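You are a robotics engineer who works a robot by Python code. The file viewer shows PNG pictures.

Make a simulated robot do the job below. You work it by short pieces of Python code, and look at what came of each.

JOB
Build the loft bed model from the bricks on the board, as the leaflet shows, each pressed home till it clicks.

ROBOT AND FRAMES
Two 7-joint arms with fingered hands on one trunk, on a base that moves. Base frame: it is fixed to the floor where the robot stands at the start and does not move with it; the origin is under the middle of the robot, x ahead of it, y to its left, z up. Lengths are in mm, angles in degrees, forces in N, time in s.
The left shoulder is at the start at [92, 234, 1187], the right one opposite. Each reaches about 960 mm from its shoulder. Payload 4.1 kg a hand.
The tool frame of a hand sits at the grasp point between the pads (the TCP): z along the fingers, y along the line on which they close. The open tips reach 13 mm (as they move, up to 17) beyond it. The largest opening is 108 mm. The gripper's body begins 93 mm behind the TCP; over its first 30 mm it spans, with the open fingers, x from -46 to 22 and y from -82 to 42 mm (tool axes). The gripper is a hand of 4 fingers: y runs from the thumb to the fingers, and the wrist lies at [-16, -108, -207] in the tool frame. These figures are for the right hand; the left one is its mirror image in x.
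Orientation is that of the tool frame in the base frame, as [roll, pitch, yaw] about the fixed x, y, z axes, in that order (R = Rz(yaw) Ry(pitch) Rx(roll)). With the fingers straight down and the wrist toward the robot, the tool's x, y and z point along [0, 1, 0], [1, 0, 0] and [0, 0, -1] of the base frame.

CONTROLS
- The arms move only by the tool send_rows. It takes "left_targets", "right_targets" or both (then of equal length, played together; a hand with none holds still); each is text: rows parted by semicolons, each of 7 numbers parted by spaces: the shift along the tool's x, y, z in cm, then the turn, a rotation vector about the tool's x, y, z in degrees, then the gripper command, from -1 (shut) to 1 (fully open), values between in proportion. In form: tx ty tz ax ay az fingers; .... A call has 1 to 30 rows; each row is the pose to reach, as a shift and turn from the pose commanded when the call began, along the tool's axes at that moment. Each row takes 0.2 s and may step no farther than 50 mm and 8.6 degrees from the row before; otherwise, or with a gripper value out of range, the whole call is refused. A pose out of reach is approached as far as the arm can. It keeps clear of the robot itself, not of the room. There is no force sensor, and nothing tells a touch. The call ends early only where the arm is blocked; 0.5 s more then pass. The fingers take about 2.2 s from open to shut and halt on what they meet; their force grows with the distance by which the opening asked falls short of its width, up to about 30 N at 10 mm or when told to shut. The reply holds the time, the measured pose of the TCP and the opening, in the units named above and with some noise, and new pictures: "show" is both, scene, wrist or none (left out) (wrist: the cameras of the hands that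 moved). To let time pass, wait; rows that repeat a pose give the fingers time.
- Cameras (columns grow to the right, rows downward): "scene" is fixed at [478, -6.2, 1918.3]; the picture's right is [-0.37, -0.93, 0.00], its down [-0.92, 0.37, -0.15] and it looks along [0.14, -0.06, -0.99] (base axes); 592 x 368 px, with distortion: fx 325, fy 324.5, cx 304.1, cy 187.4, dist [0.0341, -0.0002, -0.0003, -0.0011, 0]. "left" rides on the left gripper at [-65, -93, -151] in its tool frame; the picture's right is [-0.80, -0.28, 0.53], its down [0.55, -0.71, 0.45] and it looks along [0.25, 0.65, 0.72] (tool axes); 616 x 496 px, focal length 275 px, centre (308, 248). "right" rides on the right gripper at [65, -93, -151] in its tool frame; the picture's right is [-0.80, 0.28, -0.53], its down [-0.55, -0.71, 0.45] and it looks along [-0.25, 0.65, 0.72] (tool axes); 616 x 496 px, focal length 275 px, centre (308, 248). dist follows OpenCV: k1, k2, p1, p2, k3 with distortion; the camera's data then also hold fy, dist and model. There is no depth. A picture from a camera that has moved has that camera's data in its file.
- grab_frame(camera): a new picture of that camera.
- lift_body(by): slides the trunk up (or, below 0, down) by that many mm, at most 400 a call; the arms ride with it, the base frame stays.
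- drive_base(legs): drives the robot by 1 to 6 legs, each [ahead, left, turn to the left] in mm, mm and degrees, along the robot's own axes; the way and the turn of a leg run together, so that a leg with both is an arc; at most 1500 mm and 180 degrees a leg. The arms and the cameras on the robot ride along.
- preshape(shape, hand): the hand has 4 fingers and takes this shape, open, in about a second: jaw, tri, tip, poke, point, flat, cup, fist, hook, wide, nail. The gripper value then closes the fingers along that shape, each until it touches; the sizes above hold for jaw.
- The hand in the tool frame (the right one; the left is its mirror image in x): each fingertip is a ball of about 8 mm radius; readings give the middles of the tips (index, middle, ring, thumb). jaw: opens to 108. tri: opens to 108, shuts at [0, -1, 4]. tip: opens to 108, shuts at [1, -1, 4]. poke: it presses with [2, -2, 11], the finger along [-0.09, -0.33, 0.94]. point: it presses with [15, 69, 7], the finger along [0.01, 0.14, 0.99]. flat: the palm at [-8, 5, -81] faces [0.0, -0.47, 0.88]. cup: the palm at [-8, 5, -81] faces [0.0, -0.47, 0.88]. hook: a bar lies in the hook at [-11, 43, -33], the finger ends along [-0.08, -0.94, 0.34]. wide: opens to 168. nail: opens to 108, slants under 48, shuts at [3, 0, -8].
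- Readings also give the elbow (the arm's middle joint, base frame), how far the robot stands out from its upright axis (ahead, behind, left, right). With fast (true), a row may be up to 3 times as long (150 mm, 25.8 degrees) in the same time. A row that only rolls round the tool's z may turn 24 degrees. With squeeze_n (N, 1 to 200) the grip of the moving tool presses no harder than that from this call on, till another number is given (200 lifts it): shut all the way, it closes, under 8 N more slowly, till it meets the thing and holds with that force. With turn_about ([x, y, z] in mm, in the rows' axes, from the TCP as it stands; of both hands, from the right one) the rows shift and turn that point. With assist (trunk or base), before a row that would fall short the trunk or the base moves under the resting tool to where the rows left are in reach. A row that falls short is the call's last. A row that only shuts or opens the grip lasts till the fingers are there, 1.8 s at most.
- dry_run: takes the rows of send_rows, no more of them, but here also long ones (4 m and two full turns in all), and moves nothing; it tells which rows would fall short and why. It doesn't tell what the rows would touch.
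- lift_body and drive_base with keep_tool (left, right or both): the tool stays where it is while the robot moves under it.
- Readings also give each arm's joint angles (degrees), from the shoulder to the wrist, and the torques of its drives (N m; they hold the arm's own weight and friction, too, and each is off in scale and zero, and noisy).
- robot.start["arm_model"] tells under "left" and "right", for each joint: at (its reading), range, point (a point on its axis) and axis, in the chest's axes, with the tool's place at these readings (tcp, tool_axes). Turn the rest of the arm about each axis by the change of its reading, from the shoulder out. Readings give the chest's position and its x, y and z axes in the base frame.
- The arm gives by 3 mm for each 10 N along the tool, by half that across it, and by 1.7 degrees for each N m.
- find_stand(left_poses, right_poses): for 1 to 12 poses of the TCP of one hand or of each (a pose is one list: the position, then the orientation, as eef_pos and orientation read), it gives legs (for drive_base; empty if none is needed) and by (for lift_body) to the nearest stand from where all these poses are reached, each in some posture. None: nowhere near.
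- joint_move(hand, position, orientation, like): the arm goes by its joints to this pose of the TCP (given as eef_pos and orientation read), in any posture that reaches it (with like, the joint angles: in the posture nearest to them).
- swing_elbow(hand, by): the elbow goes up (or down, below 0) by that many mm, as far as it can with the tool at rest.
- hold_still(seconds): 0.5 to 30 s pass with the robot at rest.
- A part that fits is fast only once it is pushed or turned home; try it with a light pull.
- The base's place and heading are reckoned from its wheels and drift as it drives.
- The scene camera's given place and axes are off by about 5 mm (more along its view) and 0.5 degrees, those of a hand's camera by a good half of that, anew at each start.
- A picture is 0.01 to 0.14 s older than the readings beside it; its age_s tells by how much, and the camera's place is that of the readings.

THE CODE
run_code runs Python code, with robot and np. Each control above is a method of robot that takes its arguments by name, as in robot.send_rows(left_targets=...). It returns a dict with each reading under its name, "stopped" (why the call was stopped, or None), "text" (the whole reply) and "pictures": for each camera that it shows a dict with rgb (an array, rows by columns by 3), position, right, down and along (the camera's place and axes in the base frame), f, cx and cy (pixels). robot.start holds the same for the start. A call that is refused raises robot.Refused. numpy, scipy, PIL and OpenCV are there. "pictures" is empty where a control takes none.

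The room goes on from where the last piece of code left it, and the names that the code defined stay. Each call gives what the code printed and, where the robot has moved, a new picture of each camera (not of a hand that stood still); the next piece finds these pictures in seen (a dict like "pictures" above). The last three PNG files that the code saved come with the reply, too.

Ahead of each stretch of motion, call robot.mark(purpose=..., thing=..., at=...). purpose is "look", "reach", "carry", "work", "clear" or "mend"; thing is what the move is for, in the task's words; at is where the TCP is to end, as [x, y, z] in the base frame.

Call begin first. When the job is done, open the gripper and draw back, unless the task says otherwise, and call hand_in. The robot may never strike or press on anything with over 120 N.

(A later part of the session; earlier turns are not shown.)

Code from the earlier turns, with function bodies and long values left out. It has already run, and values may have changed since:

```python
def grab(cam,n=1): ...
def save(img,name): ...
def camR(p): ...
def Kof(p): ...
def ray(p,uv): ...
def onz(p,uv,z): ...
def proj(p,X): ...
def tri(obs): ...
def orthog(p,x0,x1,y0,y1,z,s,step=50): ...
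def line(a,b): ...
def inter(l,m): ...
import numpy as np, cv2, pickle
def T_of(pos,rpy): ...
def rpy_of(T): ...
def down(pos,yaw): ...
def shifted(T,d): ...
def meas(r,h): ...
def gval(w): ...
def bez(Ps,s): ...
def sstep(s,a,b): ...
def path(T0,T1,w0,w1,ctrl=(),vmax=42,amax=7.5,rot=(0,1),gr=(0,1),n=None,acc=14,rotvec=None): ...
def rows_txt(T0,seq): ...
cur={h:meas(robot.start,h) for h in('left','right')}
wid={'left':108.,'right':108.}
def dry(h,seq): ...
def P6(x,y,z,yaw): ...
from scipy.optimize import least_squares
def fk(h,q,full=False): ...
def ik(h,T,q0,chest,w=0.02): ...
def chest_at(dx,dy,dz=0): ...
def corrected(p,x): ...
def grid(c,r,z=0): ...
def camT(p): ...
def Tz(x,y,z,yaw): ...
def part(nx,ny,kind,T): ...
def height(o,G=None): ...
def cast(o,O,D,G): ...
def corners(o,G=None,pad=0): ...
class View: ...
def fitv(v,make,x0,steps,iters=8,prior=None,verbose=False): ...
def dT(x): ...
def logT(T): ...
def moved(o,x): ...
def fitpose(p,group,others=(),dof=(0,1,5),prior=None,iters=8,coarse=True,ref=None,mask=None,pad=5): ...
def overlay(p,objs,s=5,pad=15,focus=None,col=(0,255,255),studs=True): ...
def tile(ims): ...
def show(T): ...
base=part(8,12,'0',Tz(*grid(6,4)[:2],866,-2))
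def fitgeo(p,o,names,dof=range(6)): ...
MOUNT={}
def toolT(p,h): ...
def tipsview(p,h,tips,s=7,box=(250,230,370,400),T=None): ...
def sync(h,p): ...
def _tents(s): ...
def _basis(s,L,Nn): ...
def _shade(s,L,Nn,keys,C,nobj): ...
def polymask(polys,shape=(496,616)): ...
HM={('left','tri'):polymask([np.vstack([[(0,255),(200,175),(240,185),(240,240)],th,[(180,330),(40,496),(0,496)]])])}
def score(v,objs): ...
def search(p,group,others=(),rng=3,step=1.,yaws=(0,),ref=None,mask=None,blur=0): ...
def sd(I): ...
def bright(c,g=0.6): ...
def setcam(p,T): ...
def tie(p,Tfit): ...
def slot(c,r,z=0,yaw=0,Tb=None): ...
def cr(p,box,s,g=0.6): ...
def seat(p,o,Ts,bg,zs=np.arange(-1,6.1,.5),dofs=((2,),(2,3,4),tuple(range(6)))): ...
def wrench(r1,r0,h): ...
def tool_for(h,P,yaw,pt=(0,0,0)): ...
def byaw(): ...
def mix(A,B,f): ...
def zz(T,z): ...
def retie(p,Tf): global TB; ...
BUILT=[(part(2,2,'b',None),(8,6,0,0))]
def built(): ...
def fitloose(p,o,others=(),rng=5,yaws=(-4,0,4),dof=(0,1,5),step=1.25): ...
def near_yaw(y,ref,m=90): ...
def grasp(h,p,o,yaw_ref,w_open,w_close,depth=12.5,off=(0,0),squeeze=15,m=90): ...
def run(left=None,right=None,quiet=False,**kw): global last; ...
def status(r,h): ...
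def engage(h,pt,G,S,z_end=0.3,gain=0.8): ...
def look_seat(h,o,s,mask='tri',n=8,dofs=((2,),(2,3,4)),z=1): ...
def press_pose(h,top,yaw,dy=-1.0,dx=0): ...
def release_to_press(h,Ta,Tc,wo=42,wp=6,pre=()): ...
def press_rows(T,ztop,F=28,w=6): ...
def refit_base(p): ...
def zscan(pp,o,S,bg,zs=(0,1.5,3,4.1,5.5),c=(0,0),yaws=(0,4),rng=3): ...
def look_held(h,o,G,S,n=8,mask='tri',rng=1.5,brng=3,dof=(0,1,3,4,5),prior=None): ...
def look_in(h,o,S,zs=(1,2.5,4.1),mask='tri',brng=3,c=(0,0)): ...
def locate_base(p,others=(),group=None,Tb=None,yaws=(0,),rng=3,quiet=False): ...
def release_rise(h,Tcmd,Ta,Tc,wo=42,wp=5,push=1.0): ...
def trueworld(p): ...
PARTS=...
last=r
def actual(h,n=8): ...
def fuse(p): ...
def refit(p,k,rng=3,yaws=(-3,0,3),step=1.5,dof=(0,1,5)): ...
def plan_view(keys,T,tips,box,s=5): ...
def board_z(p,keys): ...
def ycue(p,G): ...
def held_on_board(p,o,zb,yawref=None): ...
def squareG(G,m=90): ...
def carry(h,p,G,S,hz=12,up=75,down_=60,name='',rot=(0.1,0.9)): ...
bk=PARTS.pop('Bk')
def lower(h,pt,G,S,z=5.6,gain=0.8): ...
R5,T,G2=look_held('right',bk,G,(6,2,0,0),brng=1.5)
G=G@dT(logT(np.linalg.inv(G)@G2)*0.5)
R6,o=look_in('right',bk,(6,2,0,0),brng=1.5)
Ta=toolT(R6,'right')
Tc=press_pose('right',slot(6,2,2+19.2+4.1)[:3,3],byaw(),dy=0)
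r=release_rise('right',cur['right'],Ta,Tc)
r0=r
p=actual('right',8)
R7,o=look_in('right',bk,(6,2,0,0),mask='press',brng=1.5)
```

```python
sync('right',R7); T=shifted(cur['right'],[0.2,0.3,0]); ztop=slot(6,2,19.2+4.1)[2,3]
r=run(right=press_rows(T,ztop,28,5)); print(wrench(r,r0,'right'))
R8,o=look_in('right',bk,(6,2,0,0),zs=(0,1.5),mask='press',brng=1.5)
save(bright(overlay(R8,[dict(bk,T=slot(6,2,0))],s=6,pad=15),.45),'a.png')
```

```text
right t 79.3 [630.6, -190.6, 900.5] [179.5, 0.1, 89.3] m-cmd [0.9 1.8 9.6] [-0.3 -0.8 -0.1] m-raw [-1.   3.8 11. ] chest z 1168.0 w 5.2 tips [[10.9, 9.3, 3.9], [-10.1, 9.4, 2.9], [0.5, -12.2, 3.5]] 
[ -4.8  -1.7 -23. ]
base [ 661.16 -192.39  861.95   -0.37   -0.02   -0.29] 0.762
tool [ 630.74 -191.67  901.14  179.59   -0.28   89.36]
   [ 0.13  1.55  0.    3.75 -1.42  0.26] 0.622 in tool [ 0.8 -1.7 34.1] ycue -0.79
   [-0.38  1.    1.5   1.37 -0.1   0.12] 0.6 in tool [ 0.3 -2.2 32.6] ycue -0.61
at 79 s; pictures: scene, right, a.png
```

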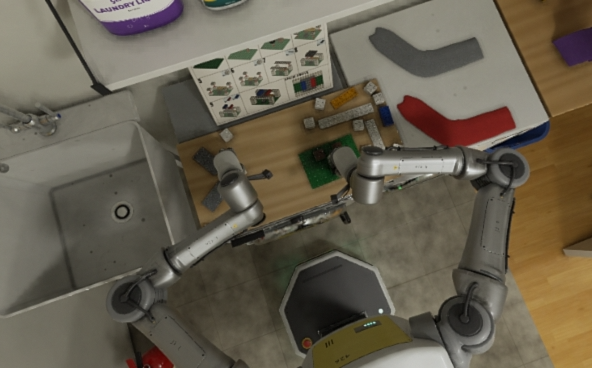

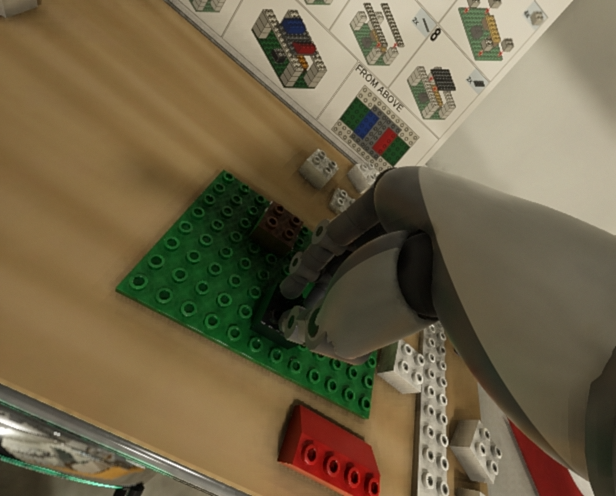

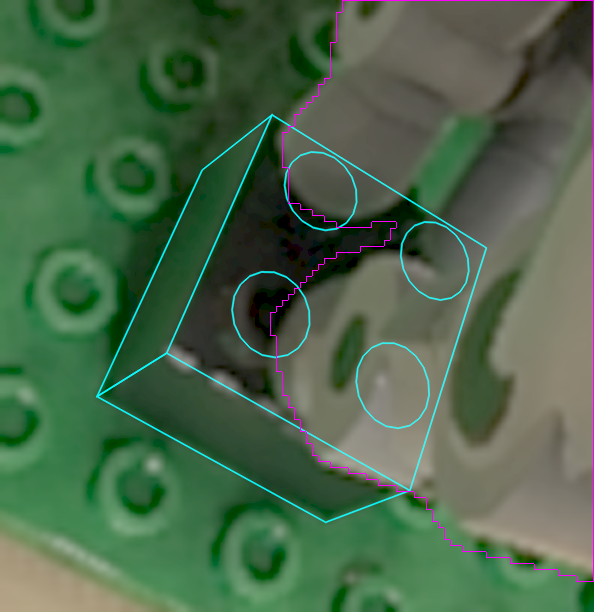

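```python
BUILT.append((part(2,2,'b',None),(6,2,0,0)))
T=cur['right']
robot.mark(purpose='clear',thing='black brick',at=list(zz(T,935)[:3,3]+[12,-8,0]))
r=run(right=[(zz(T,899),5),(zz(T,912),10),(shifted(zz(T,926),[4,-3,0]),20),(shifted(zz(T,936),[12,-8,0]),30)])
robot.mark(purpose='reach',thing='orange plate',at=[845,-316,872])
r=robot.preshape(shape='nail',hand='right'); last=r; wid['right']=108; status(r,'right'); print(r['right_fingertips'])
p=actual('right',10)
HM['right','wide']=polymask([[(616,200),(420,165),(375,170),(335,205),(300,225),(300,255),(330,262),(320,320),(300,360),(260,410),(270,440),(380,400),(560,496),(616,496)]])
p['hand']=HM['right','wide']
Tf=locate_base(p,[],built(),rng=3); R9=retie(p,Tf)
B=built(); seat(R9,B[2],B[2]['T'],[base]+B[:2],dofs=((2,),(2,3,4))); seat(R9,B[1],B[1]['T'],[base,B[0],B[2]],dofs=((2,),(2,3,4)))
save(bright(overlay(R9,built(),s=5,pad=15),.45),'a.png')
```

```text
right t 80.6 [640.6, -199.9, 938.0] [-179.7, 0.1, 89.4] m-cmd [-1.1  0.5  2. ] [-0.3  0.  -0. ] m-raw [-2.9  2.1  3.4] chest z 1167.3 w 26.4 tips [[8.7, 21.8, 4.4], [-9.0, 22.4, 4.2], [-1.3, -22.6, 3.3]] 
right t 81.5 [640.4, -199.9, 937.8] [-179.7, 0.1, 89.3] m-cmd [-1.3  0.5  1.8] [-0.3  0.  -0.1] m-raw [-3.1  2.1  3.2] chest z 1167.4 w 102.3 tips [[1.1, 58.9, 4.2], [-10.8, -4.5, -49.6], [-7.4, -59.1, 2.1]] 
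[[1.1, 58.9, 4.2], [-10.8, -4.5, -49.6], [-27.3, -8.1, -60.1], [-7.4, -59.1, 2.1]]
base [ 661.49 -192.97  862.87   -0.3     0.11   -0.25] 0.741
  seat (2,) [ 0.   -0.    0.13  0.    0.   -0.  ] 0.578 [0.14]
  seat (2, 3, 4) [ 0.   -0.    0.82 -0.7  -0.57 -0.  ] 0.587 [0.27 0.28 0.37]
  seat (2,) [ 0.    0.    0.15  0.    0.   -0.  ] 0.666 [0.11]
  seat (2, 3, 4) [ 0.    0.    1.04 -0.51 -1.57 -0.  ] 0.675 [0.19 0.16 0.36]
at 81 s; pictures: scene, right, a.png
```

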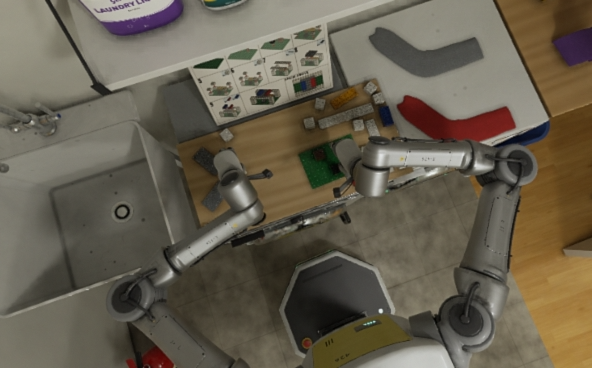

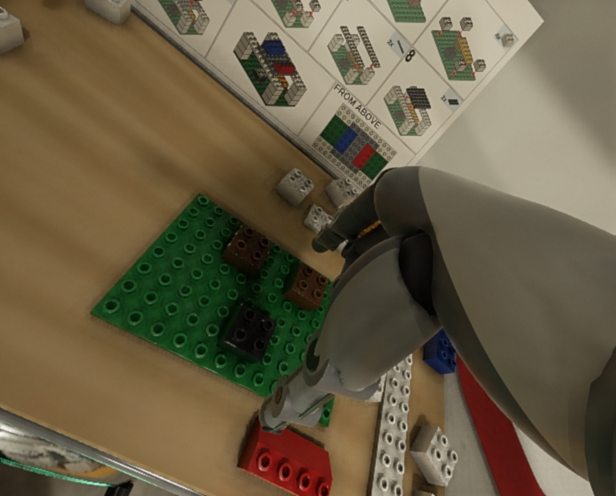

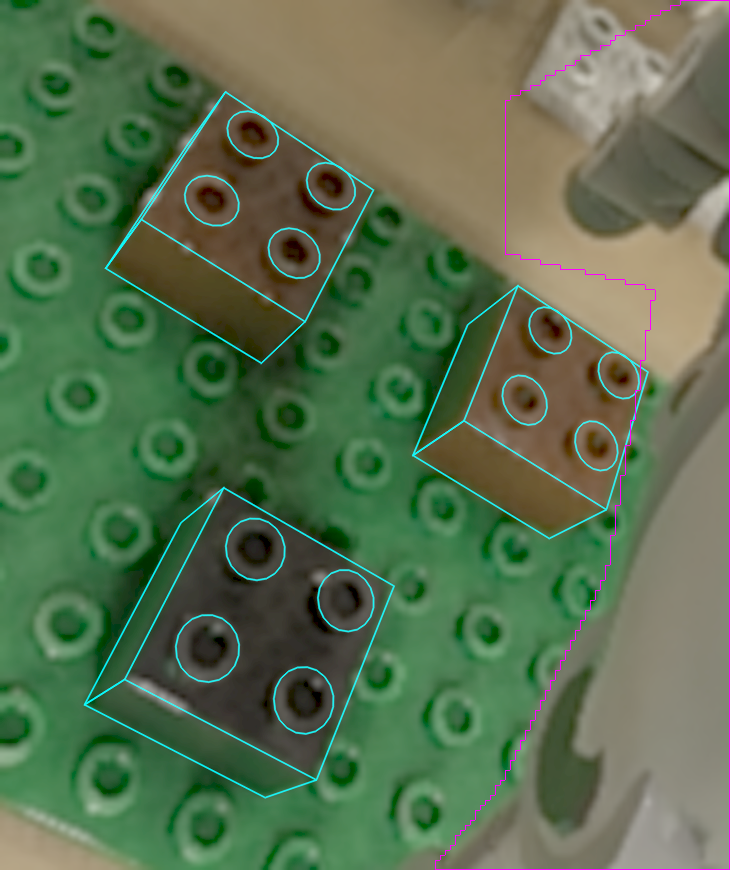

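```python
MOUNT['right']=dT([0,0,0,0,0.3,0])@MOUNT['right']
T=cur['right']
Th=tool_for('right',PARTS['Or']['T'][:3,3]+[0,0,40],11.4,(0,0,0))
seq=path(T,Th,108,43,ctrl=[T[:3,3]+[60,-35,20],Th[:3,3]+[0,0,45]],rot=(.1,.9),gr=(0,.75)); print(len(seq))
r=dry('right',seq+[(shifted(Th,[0,0,-35]),43)])
if 'every row' in r['text']:
    r=run(right=seq); R10=actual('right',10); print(r['right_joint angles'])
    save(tipsview(R10,'right',R10['tips'][[0,3]],s=6,box=(235,225,365,395)),'a.png')
```

```text
9
every row is in reach
right fingertips at the last pose, as now bent (base frame): [[904.0, -304.0, 864.0], [844.0, -327.0, 917.0], [843.0, -344.0, 929.0], [789.0, -335.0, 866.0]]
right t 83.8 [846.7, -315.9, 902.8] [-180.0, 0.5, 101.5] m-cmd [1.4 0.2 0.8] [-0.5 -0.1  0.1] m-raw [-1.   1.3  0.7] chest z 1166.7 w 43.5 tips [[0.6, 27.0, -7.8], [-10.3, -3.7, -50.8], [-1.6, -30.3, -9.0]] 
[61.1, 54.9, -50.4, 69.4, -111.6, 57.3, -166.2]
at 84 s; pictures: scene, right, a.png
```

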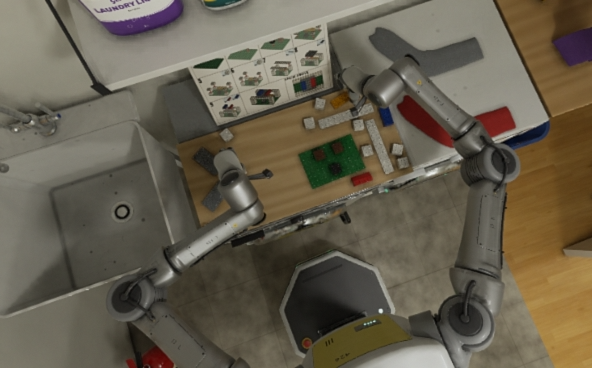

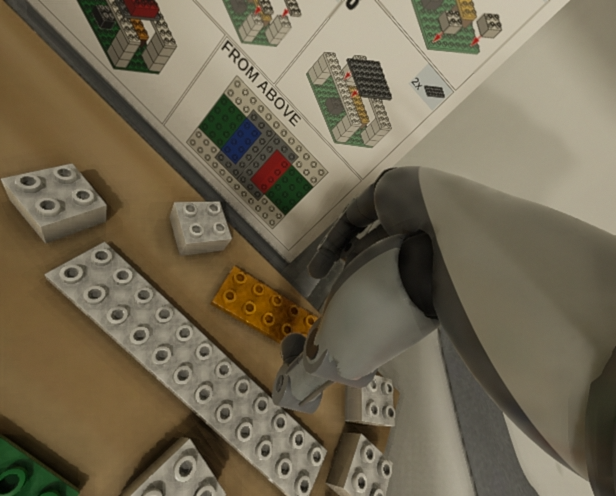

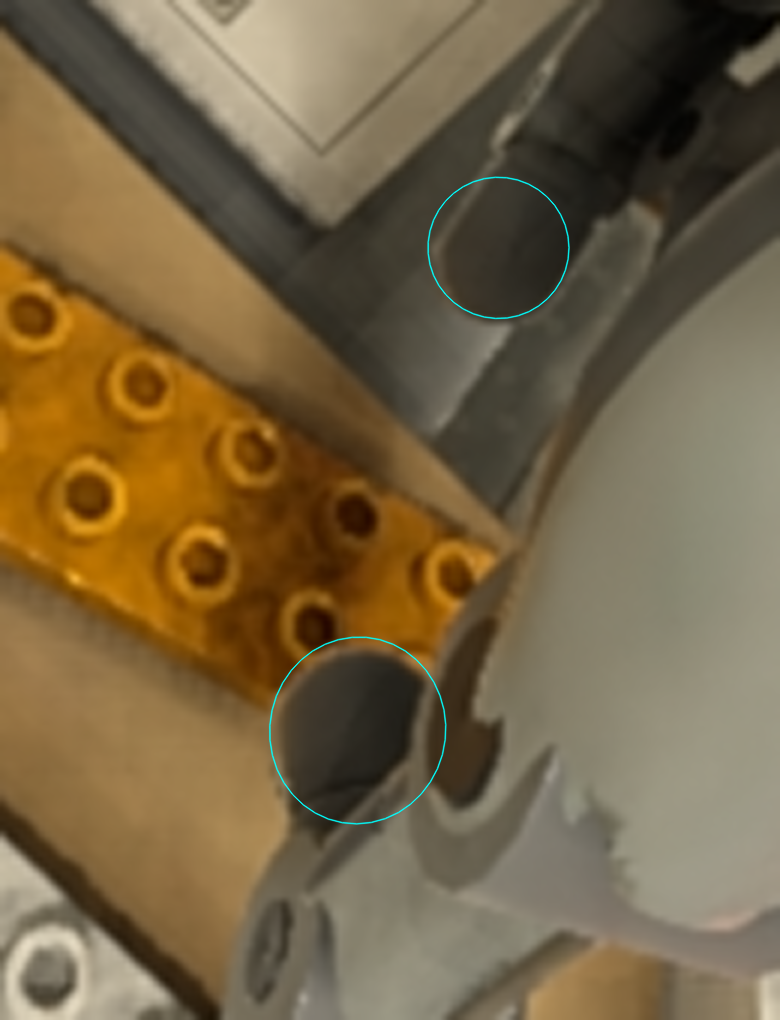

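```python
HM['right','nail']=polymask([[(616,200),(420,165),(375,170),(335,205),(316,245),(305,265),(312,280),(326,276),(320,312),(307,330),(290,331),(278,345),(280,362),(270,385),(272,408),(318,416),(335,388),(378,388),(385,368),(440,335),(560,496),(616,496)]])
R10['hand']=HM['right','nail']
for k in('RA','W5','W6'): refit(R10,k,yaws=(0,),rng=4,step=1.33)
zb=board_z(R10,['RA','W5'])
PARTS['Or']['T'][2,3]=zb; refit(R10,'Or',yaws=(-1,0,1),rng=4,step=1.33)
Tt=toolT(R10,'right'); Ti=np.linalg.inv(Tt)
def onplane_tool(p,uv,x):
    Ti=np.linalg.inv(toolT(p,p['h'])); d=Ti[:3,:3]@ray(p,uv)[0]; o=(Ti@np.r_[p['position'],1])[:3]; return o+d*(x-o[0])/d[0]
print('thumb joint',onplane_tool(R10,(280,383.3),5),onplane_tool(R10,(280,383.3),2))
E=onz(R10,[(235+100/6,225+125/6),(235+430/6,225+455/6)],zb); print('edge in plate frame',(np.linalg.inv(PARTS['Or']['T'])@np.c_[E,[1,1]].T).T)
print('rail',show(np.linalg.inv(PARTS['Or']['T'])@PARTS['RA']['T']))
save(bright(overlay(R10,[PARTS['Or']],s=5,pad=15),.6),'a.png')
```

```text
RA  loose [ 788.88 -298.15  862.      0.      0.     -3.07] 0.77 [0.01 0.01 0.01]
W5  loose [ 808.89 -173.62  862.      0.      0.    -10.12] 0.86 [0.01 0.01 0.06]
W6  loose [ 857.89 -232.19  862.      0.      0.    -32.87] 0.81 [0.03 0.03 0.12]
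board z 861.09 0.81
Or  loose [ 849.45 -317.62  861.09    0.      0.     11.39] 0.72 [0.04 0.03 0.07]
thumb joint [  5.   -53.97 -22.27] [  2.   -52.16 -15.46]
edge in plate frame [[ 43.87  43.01   0.     1.  ]
 [ 27.66 -19.78   0.     1.  ]]
rail [-55.54  31.04   0.91   0.     0.   -14.46]
at 84 s; pictures: a.png
```

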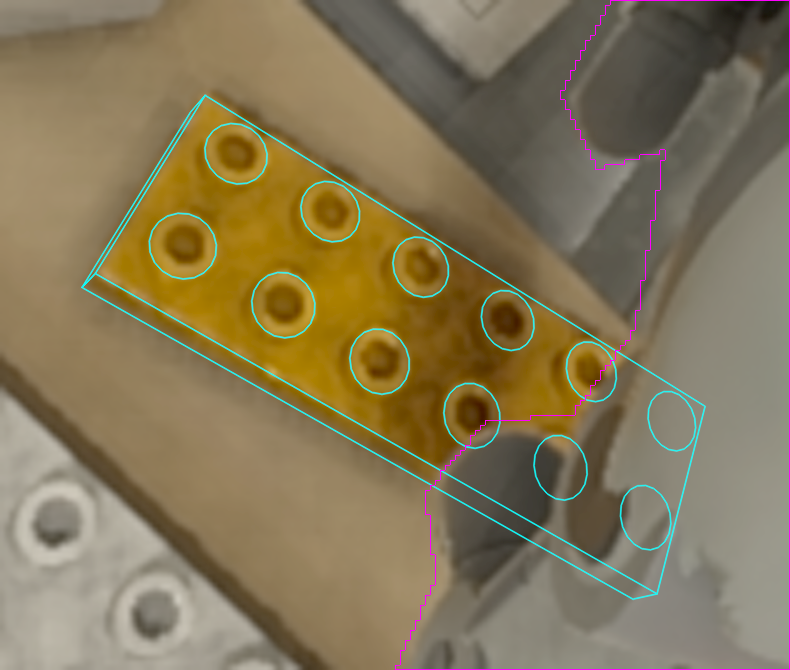

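```python
sync('right',R10); T=cur['right']; O=PARTS['Or']['T']
Tg=tool_for('right',O[:3,3]+[0,0,-1.0],rpy_of(O)[2],(0,-2.4,0))
seq=path(T,Tg,43,43,ctrl=[zz(Tg,890)[:3,3]],vmax=11,acc=5,rot=(0,.6))
r0=last; r=run(right=seq+[(Tg,0)],squeeze_n=5); print(wrench(r,r0,'right'))
R11=actual('right',10); print(show(toolT(R11,'right')))
save(tipsview(R11,'right',R11['tips'][[0,3]],s=5,box=(215,205,375,395)),'a.png')
```

```text
right t 86.1 [850.4, -318.1, 862.1] [179.8, 0.0, 101.3] m-cmd [-1.4 -1.   2. ] [ 0.  -0.2 -0.1] m-raw [-2.7  0.6  3.3] chest z 1166.7 w 33.2 tips [[1.0, 23.7, -7.7], [-10.3, -3.7, -50.8], [0.0, -24.0, -8.3]] 
[-1.1  1.8 -5.5]
[ 850.26 -318.12  862.79  179.79   -0.03  101.32]
at 86 s; pictures: scene, right, a.png
```

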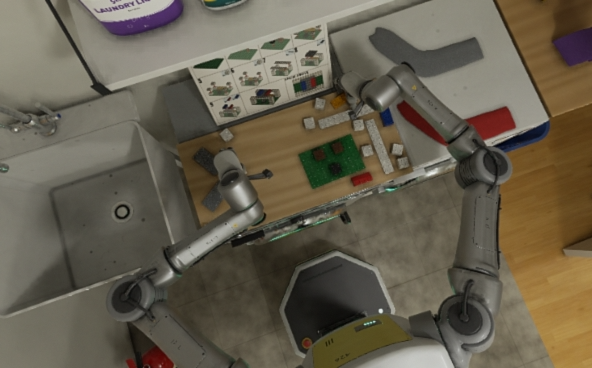

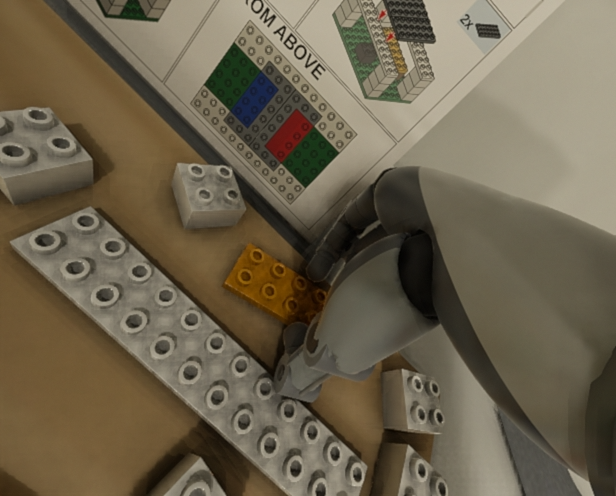

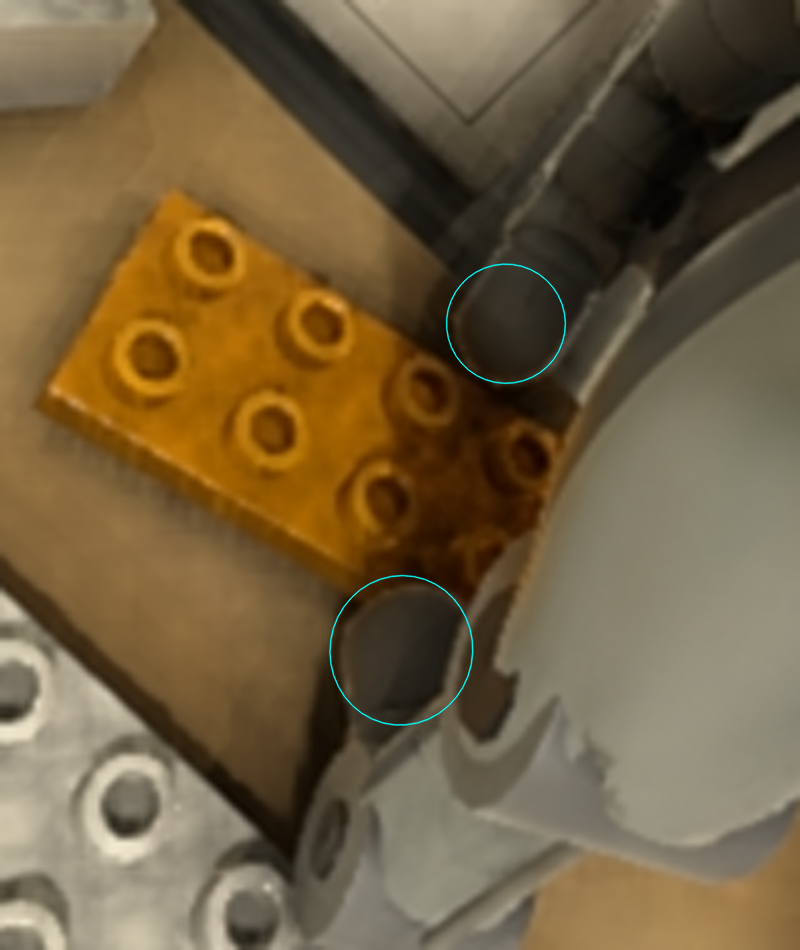

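```python
HM['right','nail']=polymask([[(616,200),(420,165),(375,170),(335,205),(316,245),(304,262),(306,277),(316,284),(329,283),(322,310),(308,322),(290,320),(278,333),(280,355),(270,380),(272,403),(318,408),(335,385),(378,385),(385,368),(440,335),(560,496),(616,496)]])
R11['hand']=HM['right','nail']
zb=board_z(R11,['RA','W5'])
b,G=held_on_board(R11,PARTS['Or'],zb)
T=cur['right']
robot.mark(purpose='carry',thing='orange plate',at=list(slot(6,6,19.2)[:3,3]))
r=run(right=[(shifted(T,[0,0,z]),0) for z in (6,14,22,30)])
R12=actual('right',10); R12['hand']=HM['right','nail']
orr=PARTS['Or']; ob=dict(orr,T=toolT(R12,'right')@G); ob['T']=search(R12,[ob],rng=4,step=1.33)
T,I,e=fitpose(R12,[ob],dof=range(6),coarse=False,iters=14); print(show(T),e,sd(I),'in tool',show(np.linalg.inv(toolT(R12,'right'))@T))
save(bright(overlay(R12,[dict(orr,T=T)],s=5,pad=20),.6),'a.png')
```

```text
board z 861.71 0.8
  loose [ 848.56 -318.02  861.71    0.      0.     11.44] 0.74 [0.03 0.03 0.06]
  loose [ 848.23 -317.96  862.23    0.      0.     11.42] 0.74 [0.08 0.04 0.12 0.06]
in tool [  0.43  -1.65   1.07 179.97  -0.21  89.89] ycue 5.35
right t 87.4 [851.3, -318.0, 890.1] [179.9, 0.0, 101.4] m-cmd [-0.5 -0.9  0. ] [ 0.  -0.1  0. ] m-raw [-1.7  0.7  1.3] chest z 1166.7 w 4.0 tips [[2.8, 9.7, -7.1], [-9.2, -3.6, -50.4], [1.7, -11.6, -7.4]] 
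[ 844.51 -317.55  890.81   -2.7     0.63   11.51] 0.29429469883694337 [0.24 0.14 0.4  0.44 0.33 0.27] in tool [  0.94  -5.88  -0.93 177.26  -0.69  89.87]
at 87 s; pictures: scene, right, a.png
```

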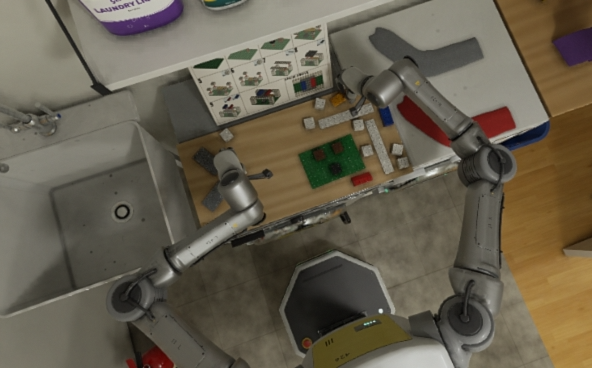

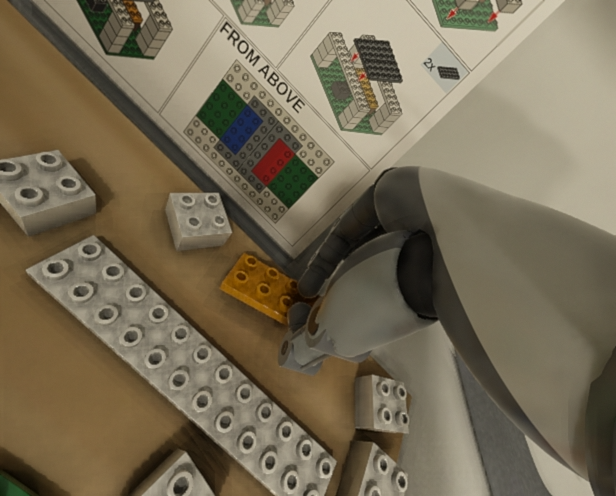

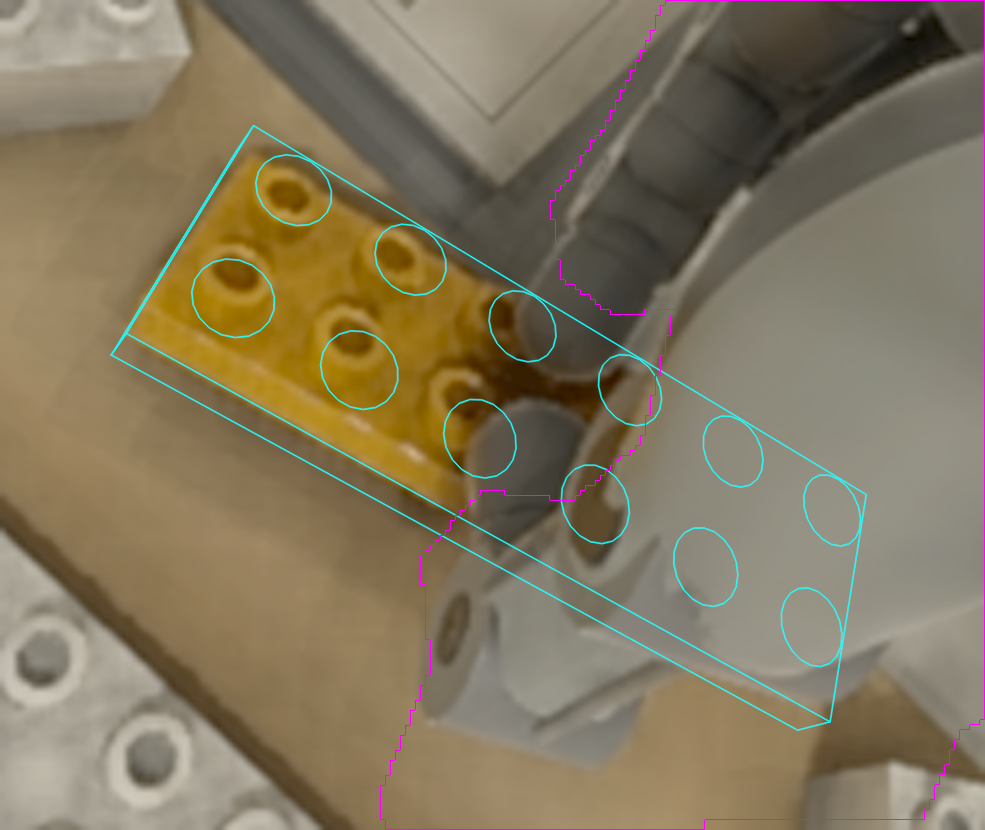

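```python
R12['hand']=np.maximum(HM['right','nail'],polymask([[(300,280),(330,270),(320,320),(284,335),(286,300)]]))
zb=board_z(R12,['RA','W5']); PARTS['Or']['T'][2,3]=zb; refit(R12,'Or',yaws=(-1,0,1),rng=3,step=1)
robot.mark(purpose='mend',thing='orange plate',at=[849,-318,858])
T=cur['right']; O=PARTS['Or']['T']; cur['right']=T=toolT(R12,'right')
Tg=tool_for('right',O[:3,3]+[0,0,-4.5],rpy_of(O)[2],(0.5,-2.6,0))
r0=run(right=[(T,40)],squeeze_n=10)
seq=path(T,Tg,40,40,ctrl=[zz(Tg,880)[:3,3]],vmax=9,acc=4,rot=(0,.6))
r=run(right=seq); print(wrench(r,r0,'right'))
R13=actual('right',10); print(show(toolT(R13,'right')))
R13['hand']=HM['right','nail']; zb=board_z(R13,['RA','W5']); refit(R13,'RA',rng=1.5,yaws=(0,))
b,G=held_on_board(R13,PARTS['Or'],zb)
save(tipsview(R13,'right',R13['tips'][[0,3]],s=5,box=(215,225,375,415)),'a.png')
```

```text
board z 861.54 0.81
Or  loose [ 853.01 -318.52  861.54    0.      0.     12.77] 0.22 [0.17 0.13 0.31]
right t 88.7 [851.3, -318.0, 890.1] [179.9, 0.0, 101.4] m-cmd [ 0.8 -0.7  0.2] [-0. -0.  0.] m-raw [-1.7  0.7  1.3] chest z 1166.7 w 44.1 tips [[1.6, 28.0, -6.7], [-9.2, -3.6, -50.4], [-2.2, -34.0, -9.0]] 
right t 90.4 [856.5, -320.0, 861.9] [179.7, -0.2, 102.8] m-cmd [ 0.8 -1.6  4.9] [ 0.3 -0.2  0. ] m-raw [-1.8 -0.2  5.9] chest z 1167.9 w 42.6 tips [[0.9, 28.9, -7.5], [-9.2, -3.6, -50.4], [-0.8, -28.9, -8.9]] 
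[-3.5  2.1 -9.7]
[ 855.9  -319.79  862.26  179.75   -0.16  102.74]
board z 861.44 0.81
RA  loose [ 788.33 -299.2   862.      0.      0.     -3.06] 0.79 [0.01 0.01 0.01]
  loose [ 850.96 -322.01  861.44    0.      0.     14.63] 0.77 [0.03 0.02 0.06]
  loose [ 850.75 -321.97  861.79    0.      0.     14.63] 0.77 [0.07 0.04 0.12 0.06]
in tool [ -1.09  -5.31   0.79 179.85  -0.26  88.11] ycue 2.82
at 90 s; pictures: scene, right, a.png
```

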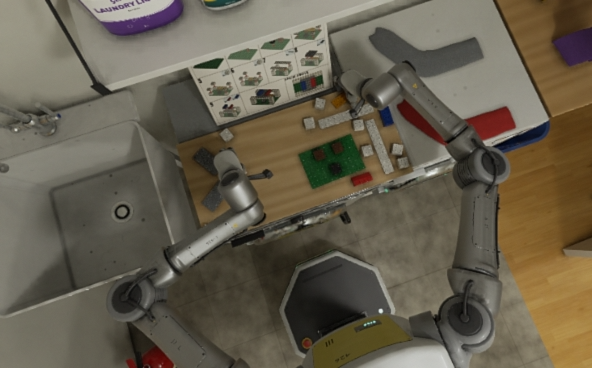

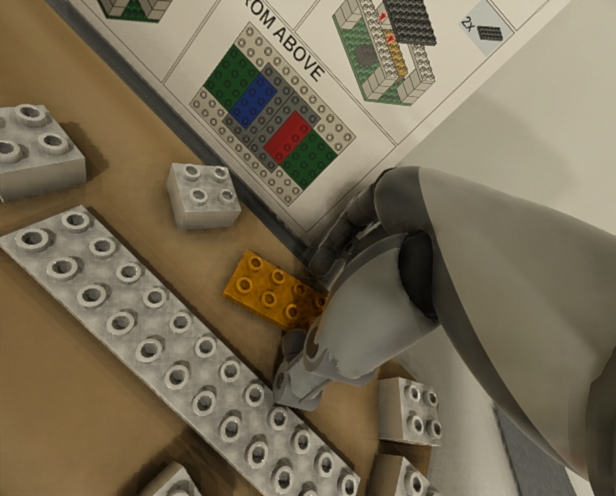

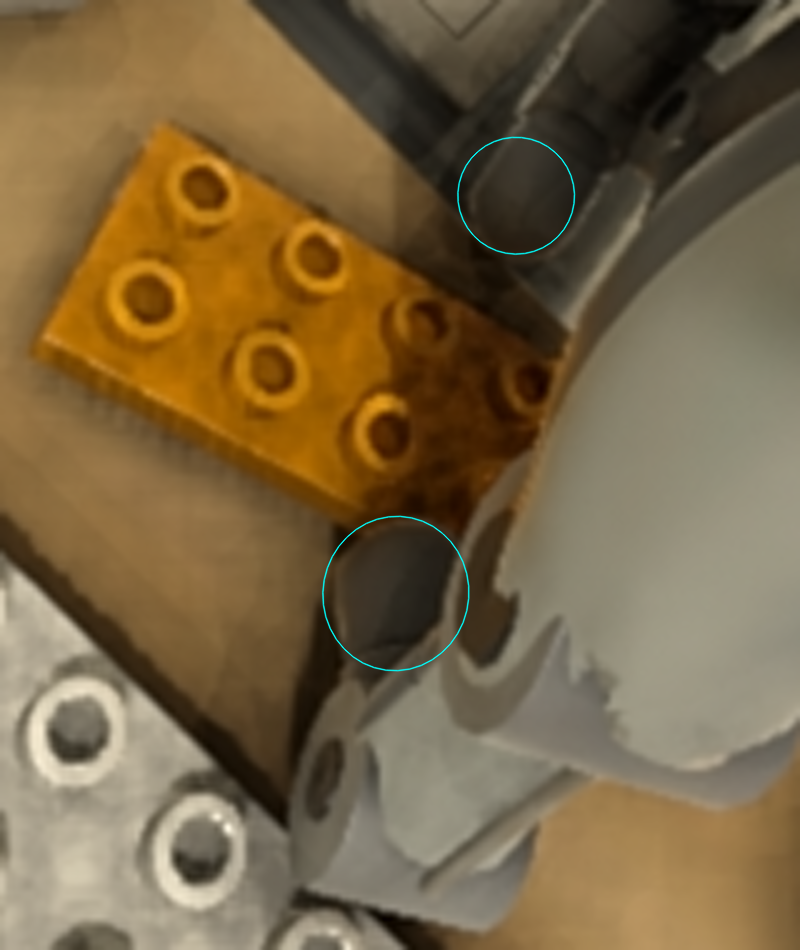

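```python
Tt=toolT(R12,'right'); res_=[]
for pit in (0,12,24,36):
    for dz in (2,8,14):
        T0=Tt@dT([0.4,-1.6,dz,0,0,0])@T_of([0,0,0],[180,0,90])@dT([0,0,0,0,pit,0])
        ob=dict(orr,T=T0); ob['T']=search(R12,[ob],rng=8,step=2,blur=1.0); v=View(R12,[dict(orr,T=Tt@G)],pad=10,ss=2); res_.append((score(v,[ob]),pit,dz,ob['T']))
res_.sort(key=lambda t:t[0]); print([(round(a,3),b,c) for a,b,c,_ in res_[:5]])
T,I,e=fitpose(R12,[dict(orr,T=res_[0][3])],dof=range(6),coarse=False,iters=25); print(show(T),e,sd(I),'in tool',show(np.linalg.inv(Tt)@T))
save(tile([bright(overlay(R12,[dict(orr,T=T)],s=4,pad=10),.6),cr(R12,(265,255,345,355),6,.5)]),'a.png')
```

```text
[(np.float64(0.537), 12, 14), (np.float64(0.577), 12, 8), (np.float64(0.591), 0, 14), (np.float64(0.602), 0, 8), (np.float64(0.605), 12, 2)]
[ 852.15 -318.12  878.06   -8.72   11.49    7.31] 0.7529479849398251 [0.16 0.05 0.18 0.2  0.17 0.16] in tool [ -1.14   1.49  11.82 171.24 -11.54  94.08]
at 90 s; pictures: a.png
```

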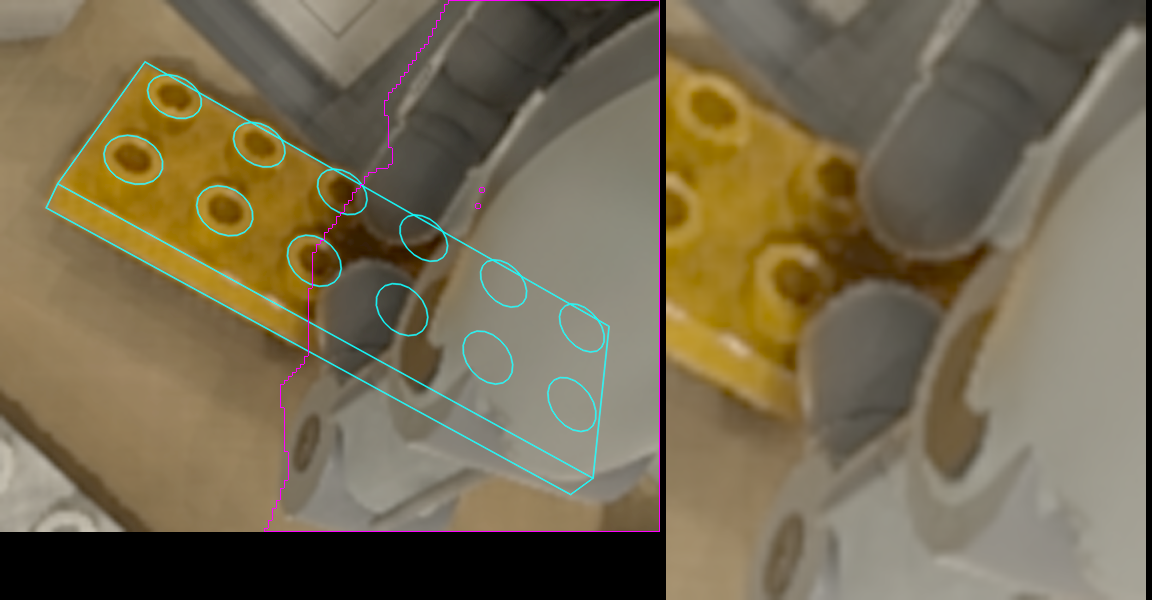

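```python
PARTS['Or']=b; O=b['T']; T=cur['right']; Ta=toolT(R13,'right')
Tg=tool_for('right',O[:3,3],rpy_of(O)[2],(0.3,-1.0,0)); Tg[:2,3]+=(T[:2,3]-Ta[:2,3])*0.5
z0=T[2,3]
r=run(right=[(zz(T,z0+4),40),(zz(mix(T,Tg,.5),z0+7),40),(zz(Tg,z0+6),40),(zz(Tg,z0+2),40),(zz(Tg,z0),40),(zz(Tg,z0),14),(zz(Tg,z0),14),(zz(Tg,z0),14)],squeeze_n=25); print(wrench(r,r0,'right'))
R14=actual('right',10); print(show(toolT(R14,'right')))
HM['right','nail']=np.maximum(HM['right','nail'],polymask([[(302,262),(302,282),(316,290),(329,283),(322,310),(306,312),(288,314),(279,330),(330,330),(335,260)]]))
R14['hand']=HM['right','nail']; zb=board_z(R14,['RA','W5'])
b,G=held_on_board(R14,PARTS['Or'],zb); b6=fitloose(R14,b,rng=0,yaws=(0,),dof=range(6))
save(tile([bright(overlay(R14,[b6],s=4,pad=10),.6),cr(R14,(265,255,345,355),6,.5)]),'a.png')
```

```text
right t 92.5 [852.7, -323.9, 861.0] [179.6, -0.2, 104.5] m-cmd [ 0.8 -2.5  4. ] [ 0.3 -0.3 -0.1] m-raw [-1.8 -1.1  5. ] chest z 1166.8 w 11.5 tips [[7.0, 2.7, -14.8], [-8.3, -3.7, -56.3], [2.8, -3.9, -14.5]] 
[ 1.1  1.8 -8. ]
[ 852.52 -323.42  861.64  179.45   -0.13  104.54]
board z 861.64 0.81
  loose [ 853.03 -316.96  861.64    0.      0.     20.17] 0.19 [0.18 0.22 0.38]
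  loose [ 853.94 -316.94  860.21    0.      0.     19.84] 0.18 [0.61 0.28 0.81 0.38]
in tool [  6.12   2.12   0.03 179.92  -0.56  84.37] ycue 4.32
  loose [ 854.53 -317.04  859.6    -0.99    0.65   19.18] 0.19 [0.72 0.3  1.01 0.8  0.66 0.6 ]
at 93 s; pictures: scene, right, a.png
```

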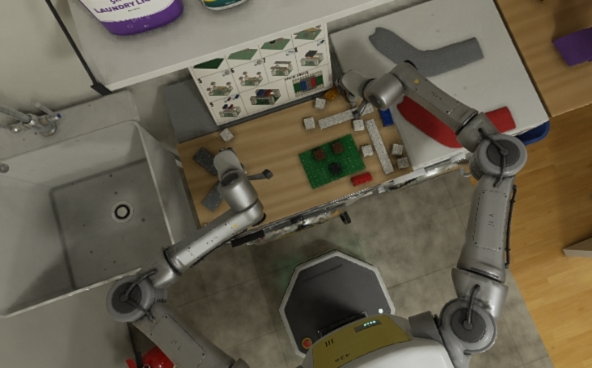

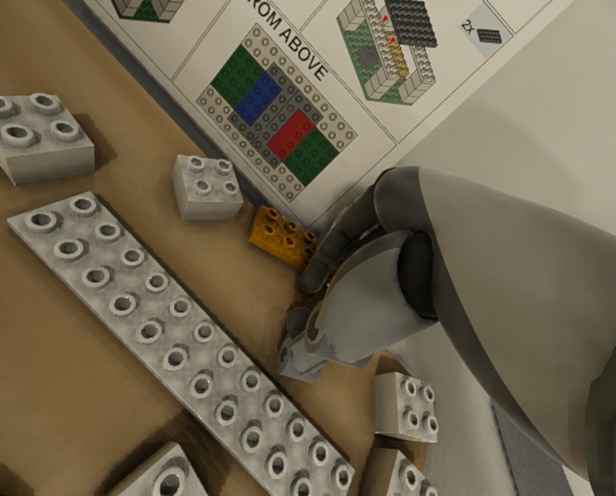

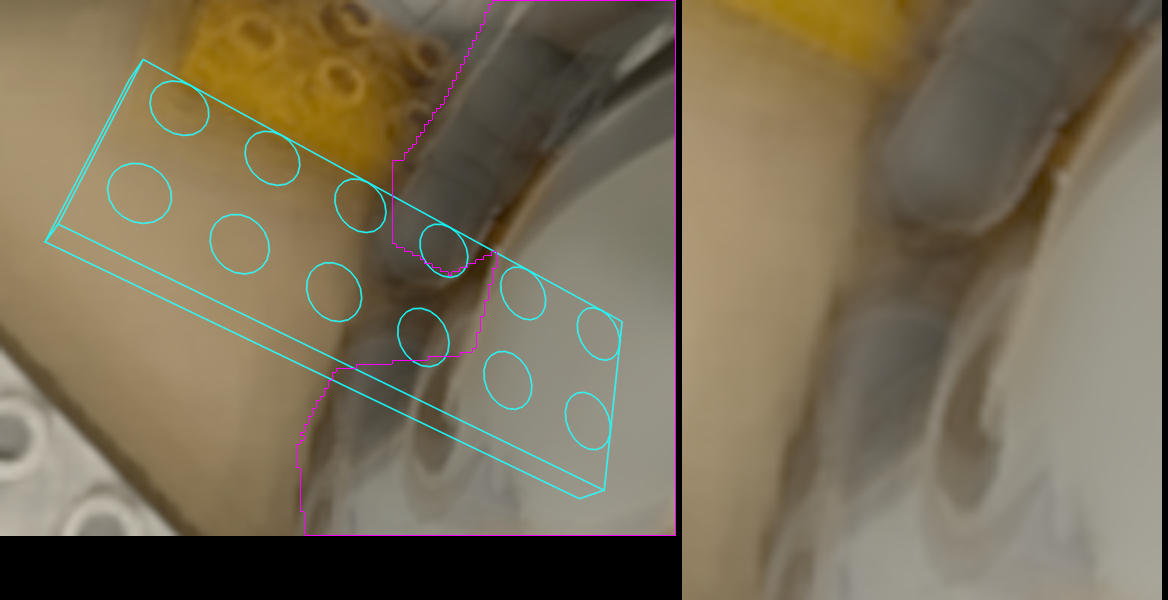

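```python
R15=actual('right',10); print(R15['age_s'], show(toolT(R15,'right'))); Sx=grab('scene',6)
save(cr(R15,(210,160,400,390),5,.5),'a.png'); save(cr(Sx,(300,60,390,130),10,.7),'b.png')
```

```text
0.052 [ 853.13 -324.28  862.32  179.4    -0.18  104.5 ]
at 93 s; pictures: a.png, b.png
```

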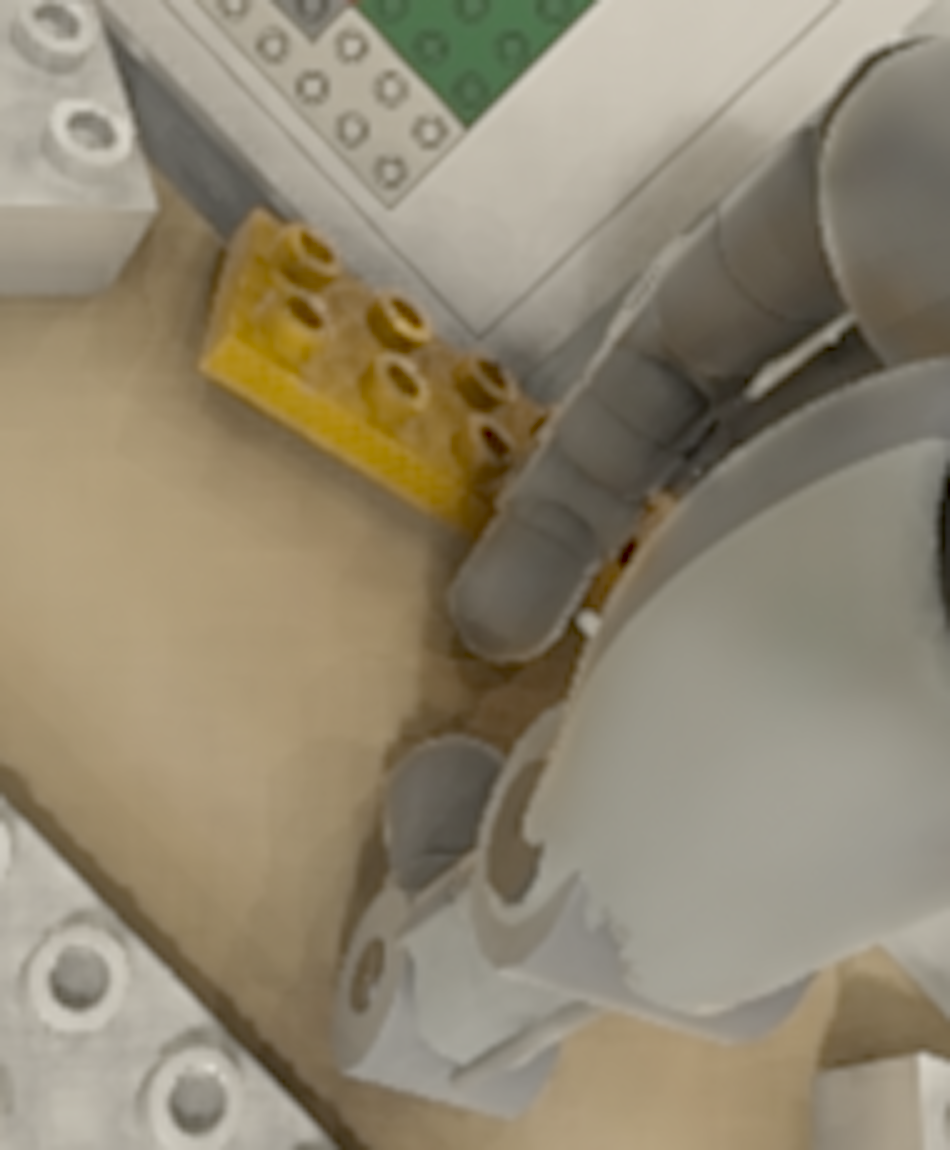

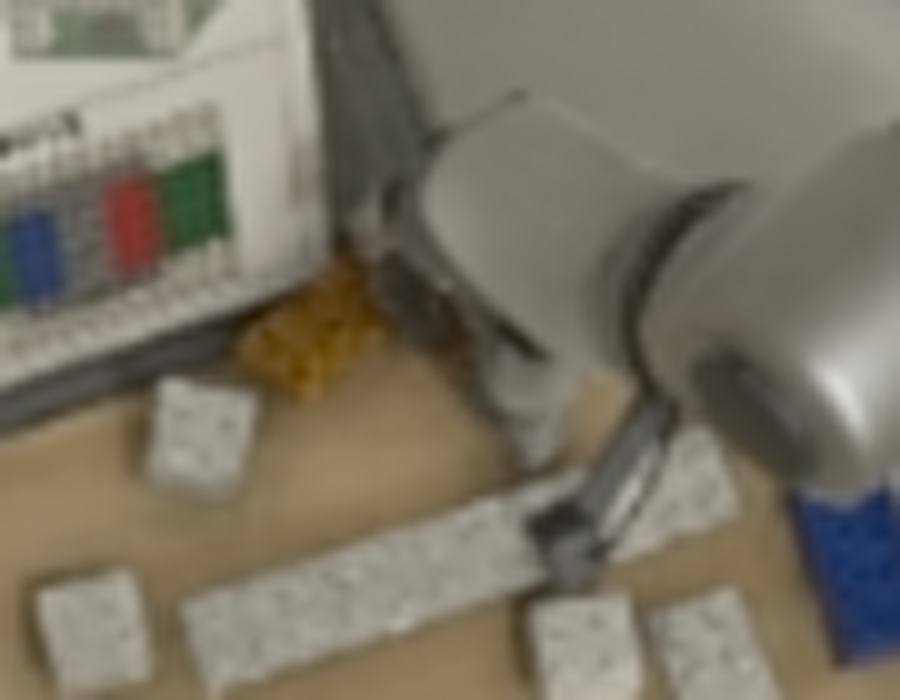

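```python
o_=np.array([210,160])
def cp(u,v,s=5,o=o_): return (np.array([u,v])+.5)/s-.5+o
R15['hand']=polymask([[(616,200),(420,165),(375,170)]+[tuple(cp(*q)) for q in ((690,225),(560,390),(490,510),(440,600),(470,670),(380,760),(330,1060),(520,1120),(760,1050))]+[(440,335),(560,496),(616,496)]])
# hand-picked points: stud tops (near row, far row; from the left end) and the left end's corners
uv=np.array([cp(307,312),cp(402,378),cp(492,440),cp(315,250),cp(403,316),cp(490,377),cp(203,368),cp(232,325),cp(262,210)])
Pm=np.array([(-8,40,10.5),(-8,24,10.5),(-8,8,10.5),(8,40,10.5),(8,24,10.5),(8,8,10.5),(-15.7,47.7,0),(-15.7,47.7,6.4),(15.7,47.7,6.4)])
best=None
for pit in(10,25,40):
    T0=T_of([880,-320,862],[0,pit,15])
    s=least_squares(lambda x:(proj(R15,Pm@(T0@dT(x))[:3,:3].T+(T0@dT(x))[:3,3])-uv).ravel(),np.zeros(6)); print(show(T0@dT(s.x)),round(s.cost,2))
    if best is None or s.cost<best[0]: best=(s.cost,T0@dT(s.x))
T,I,e=fitpose(R15,[dict(orr,T=best[1])],dof=range(6),coarse=False,iters=25); print(show(T),e,sd(I)); To=T
for n,c in (('near-left',(-15.7,47.7,0)),('far-left',(15.7,47.7,0)),('near-right',(-15.7,-47.7,0)),('far-right',(15.7,-47.7,0))): print(n,(T@[*c,1])[:3].round(1))
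print('board edge',E.round(1))
print('leaflet corner',tri([(R15,cp(470,395)),(R10,(290,263)),(R9,(420,165))][:2]))
save(bright(overlay(R15,[dict(orr,T=T)],s=6,pad=15),.6),'a.png')
```

```text
[ 891.09 -308.21  856.54    8.5    18.6    23.68] 1.53
[ 891.09 -308.21  856.54    8.5    18.6    23.68] 1.53
[ 891.09 -308.21  856.54    8.5    18.6    23.68] 1.53
[ 891.18 -307.94  857.4     8.06   16.05   24.28] 0.6973500084643475 [0.18 0.09 0.12 0.15 0.17 0.2 ]
near-left [ 859.7 -270.3  868.2]
far-left [ 887.2 -257.9  859.5]
near-right [ 895.2 -358.   855.3]
far-right [ 922.7 -345.5  846.6]
board edge [[ 884.  -266.8  861.1]
 [ 880.5 -331.5  861.1]]
leaflet corner (array([ 893.21, -298.77,  866.05]), [array([1.8, 0.4]), array([-1.5, -0.3])])
at 93 s; pictures: a.png
```

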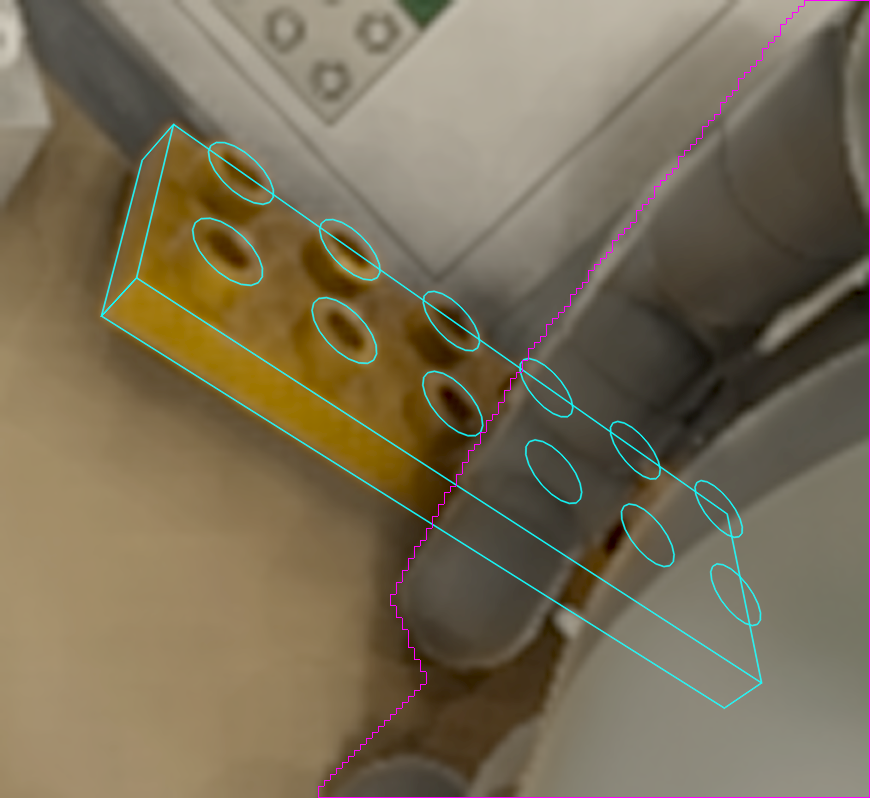

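```python
robot.mark(purpose='mend',thing='orange plate',at=[840,-324,915])
T=cur['right']
r=run(right=[(shifted(T,d),14) for d in ((0,0,5),(-1,0,14),(-3,0,28),(-7,0,44),(-12,0,56))],squeeze_n=10)
r=robot.preshape(shape='tri',hand='right'); last=r; wid['right']=105; status(r,'right')
R16=actual('right',10); R16['hand']=HM['right','wide']
zb=board_z(R16,['RA','W5'])
ob=dict(orr,T=To); ob['T']=search(R16,[ob],rng=4,step=1.33)
T,I,e=fitpose(R16,[ob],dof=range(6),coarse=False,iters=25); print(show(T),e,sd(I)); To2=T
save(bright(overlay(R16,[dict(orr,T=T)],s=6,pad=25),.6),'a.png')
```

```text
right t 94.7 [841.5, -322.0, 914.2] [179.7, -0.2, 104.7] m-cmd [ 1.6 -0.6  1.2] [ 0.3 -0.2  0.1] m-raw [-0.9  0.8  2.2] chest z 1166.1 w 14.9 tips [[2.3, 15.2, -6.7], [-10.4, -3.2, -51.6], [1.2, -16.2, -9.7]] 
right t 95.6 [841.6, -322.3, 914.2] [179.8, -0.2, 104.7] m-cmd [ 1.7 -0.9  1.2] [ 0.2 -0.1  0.1] m-raw [-0.8  0.5  2.2] chest z 1166.1 w 103.8 tips [[7.8, 59.9, 4.0], [-10.2, 57.9, 3.0], [-7.1, -59.3, 3.3]] 
board z 861.69 0.82
[ 889.75 -305.95  859.68    3.65    6.42   13.16] 0.33636524321878414 [0.47 0.34 0.36 0.89 0.48 0.89]
at 96 s; pictures: scene, right, a.png
```

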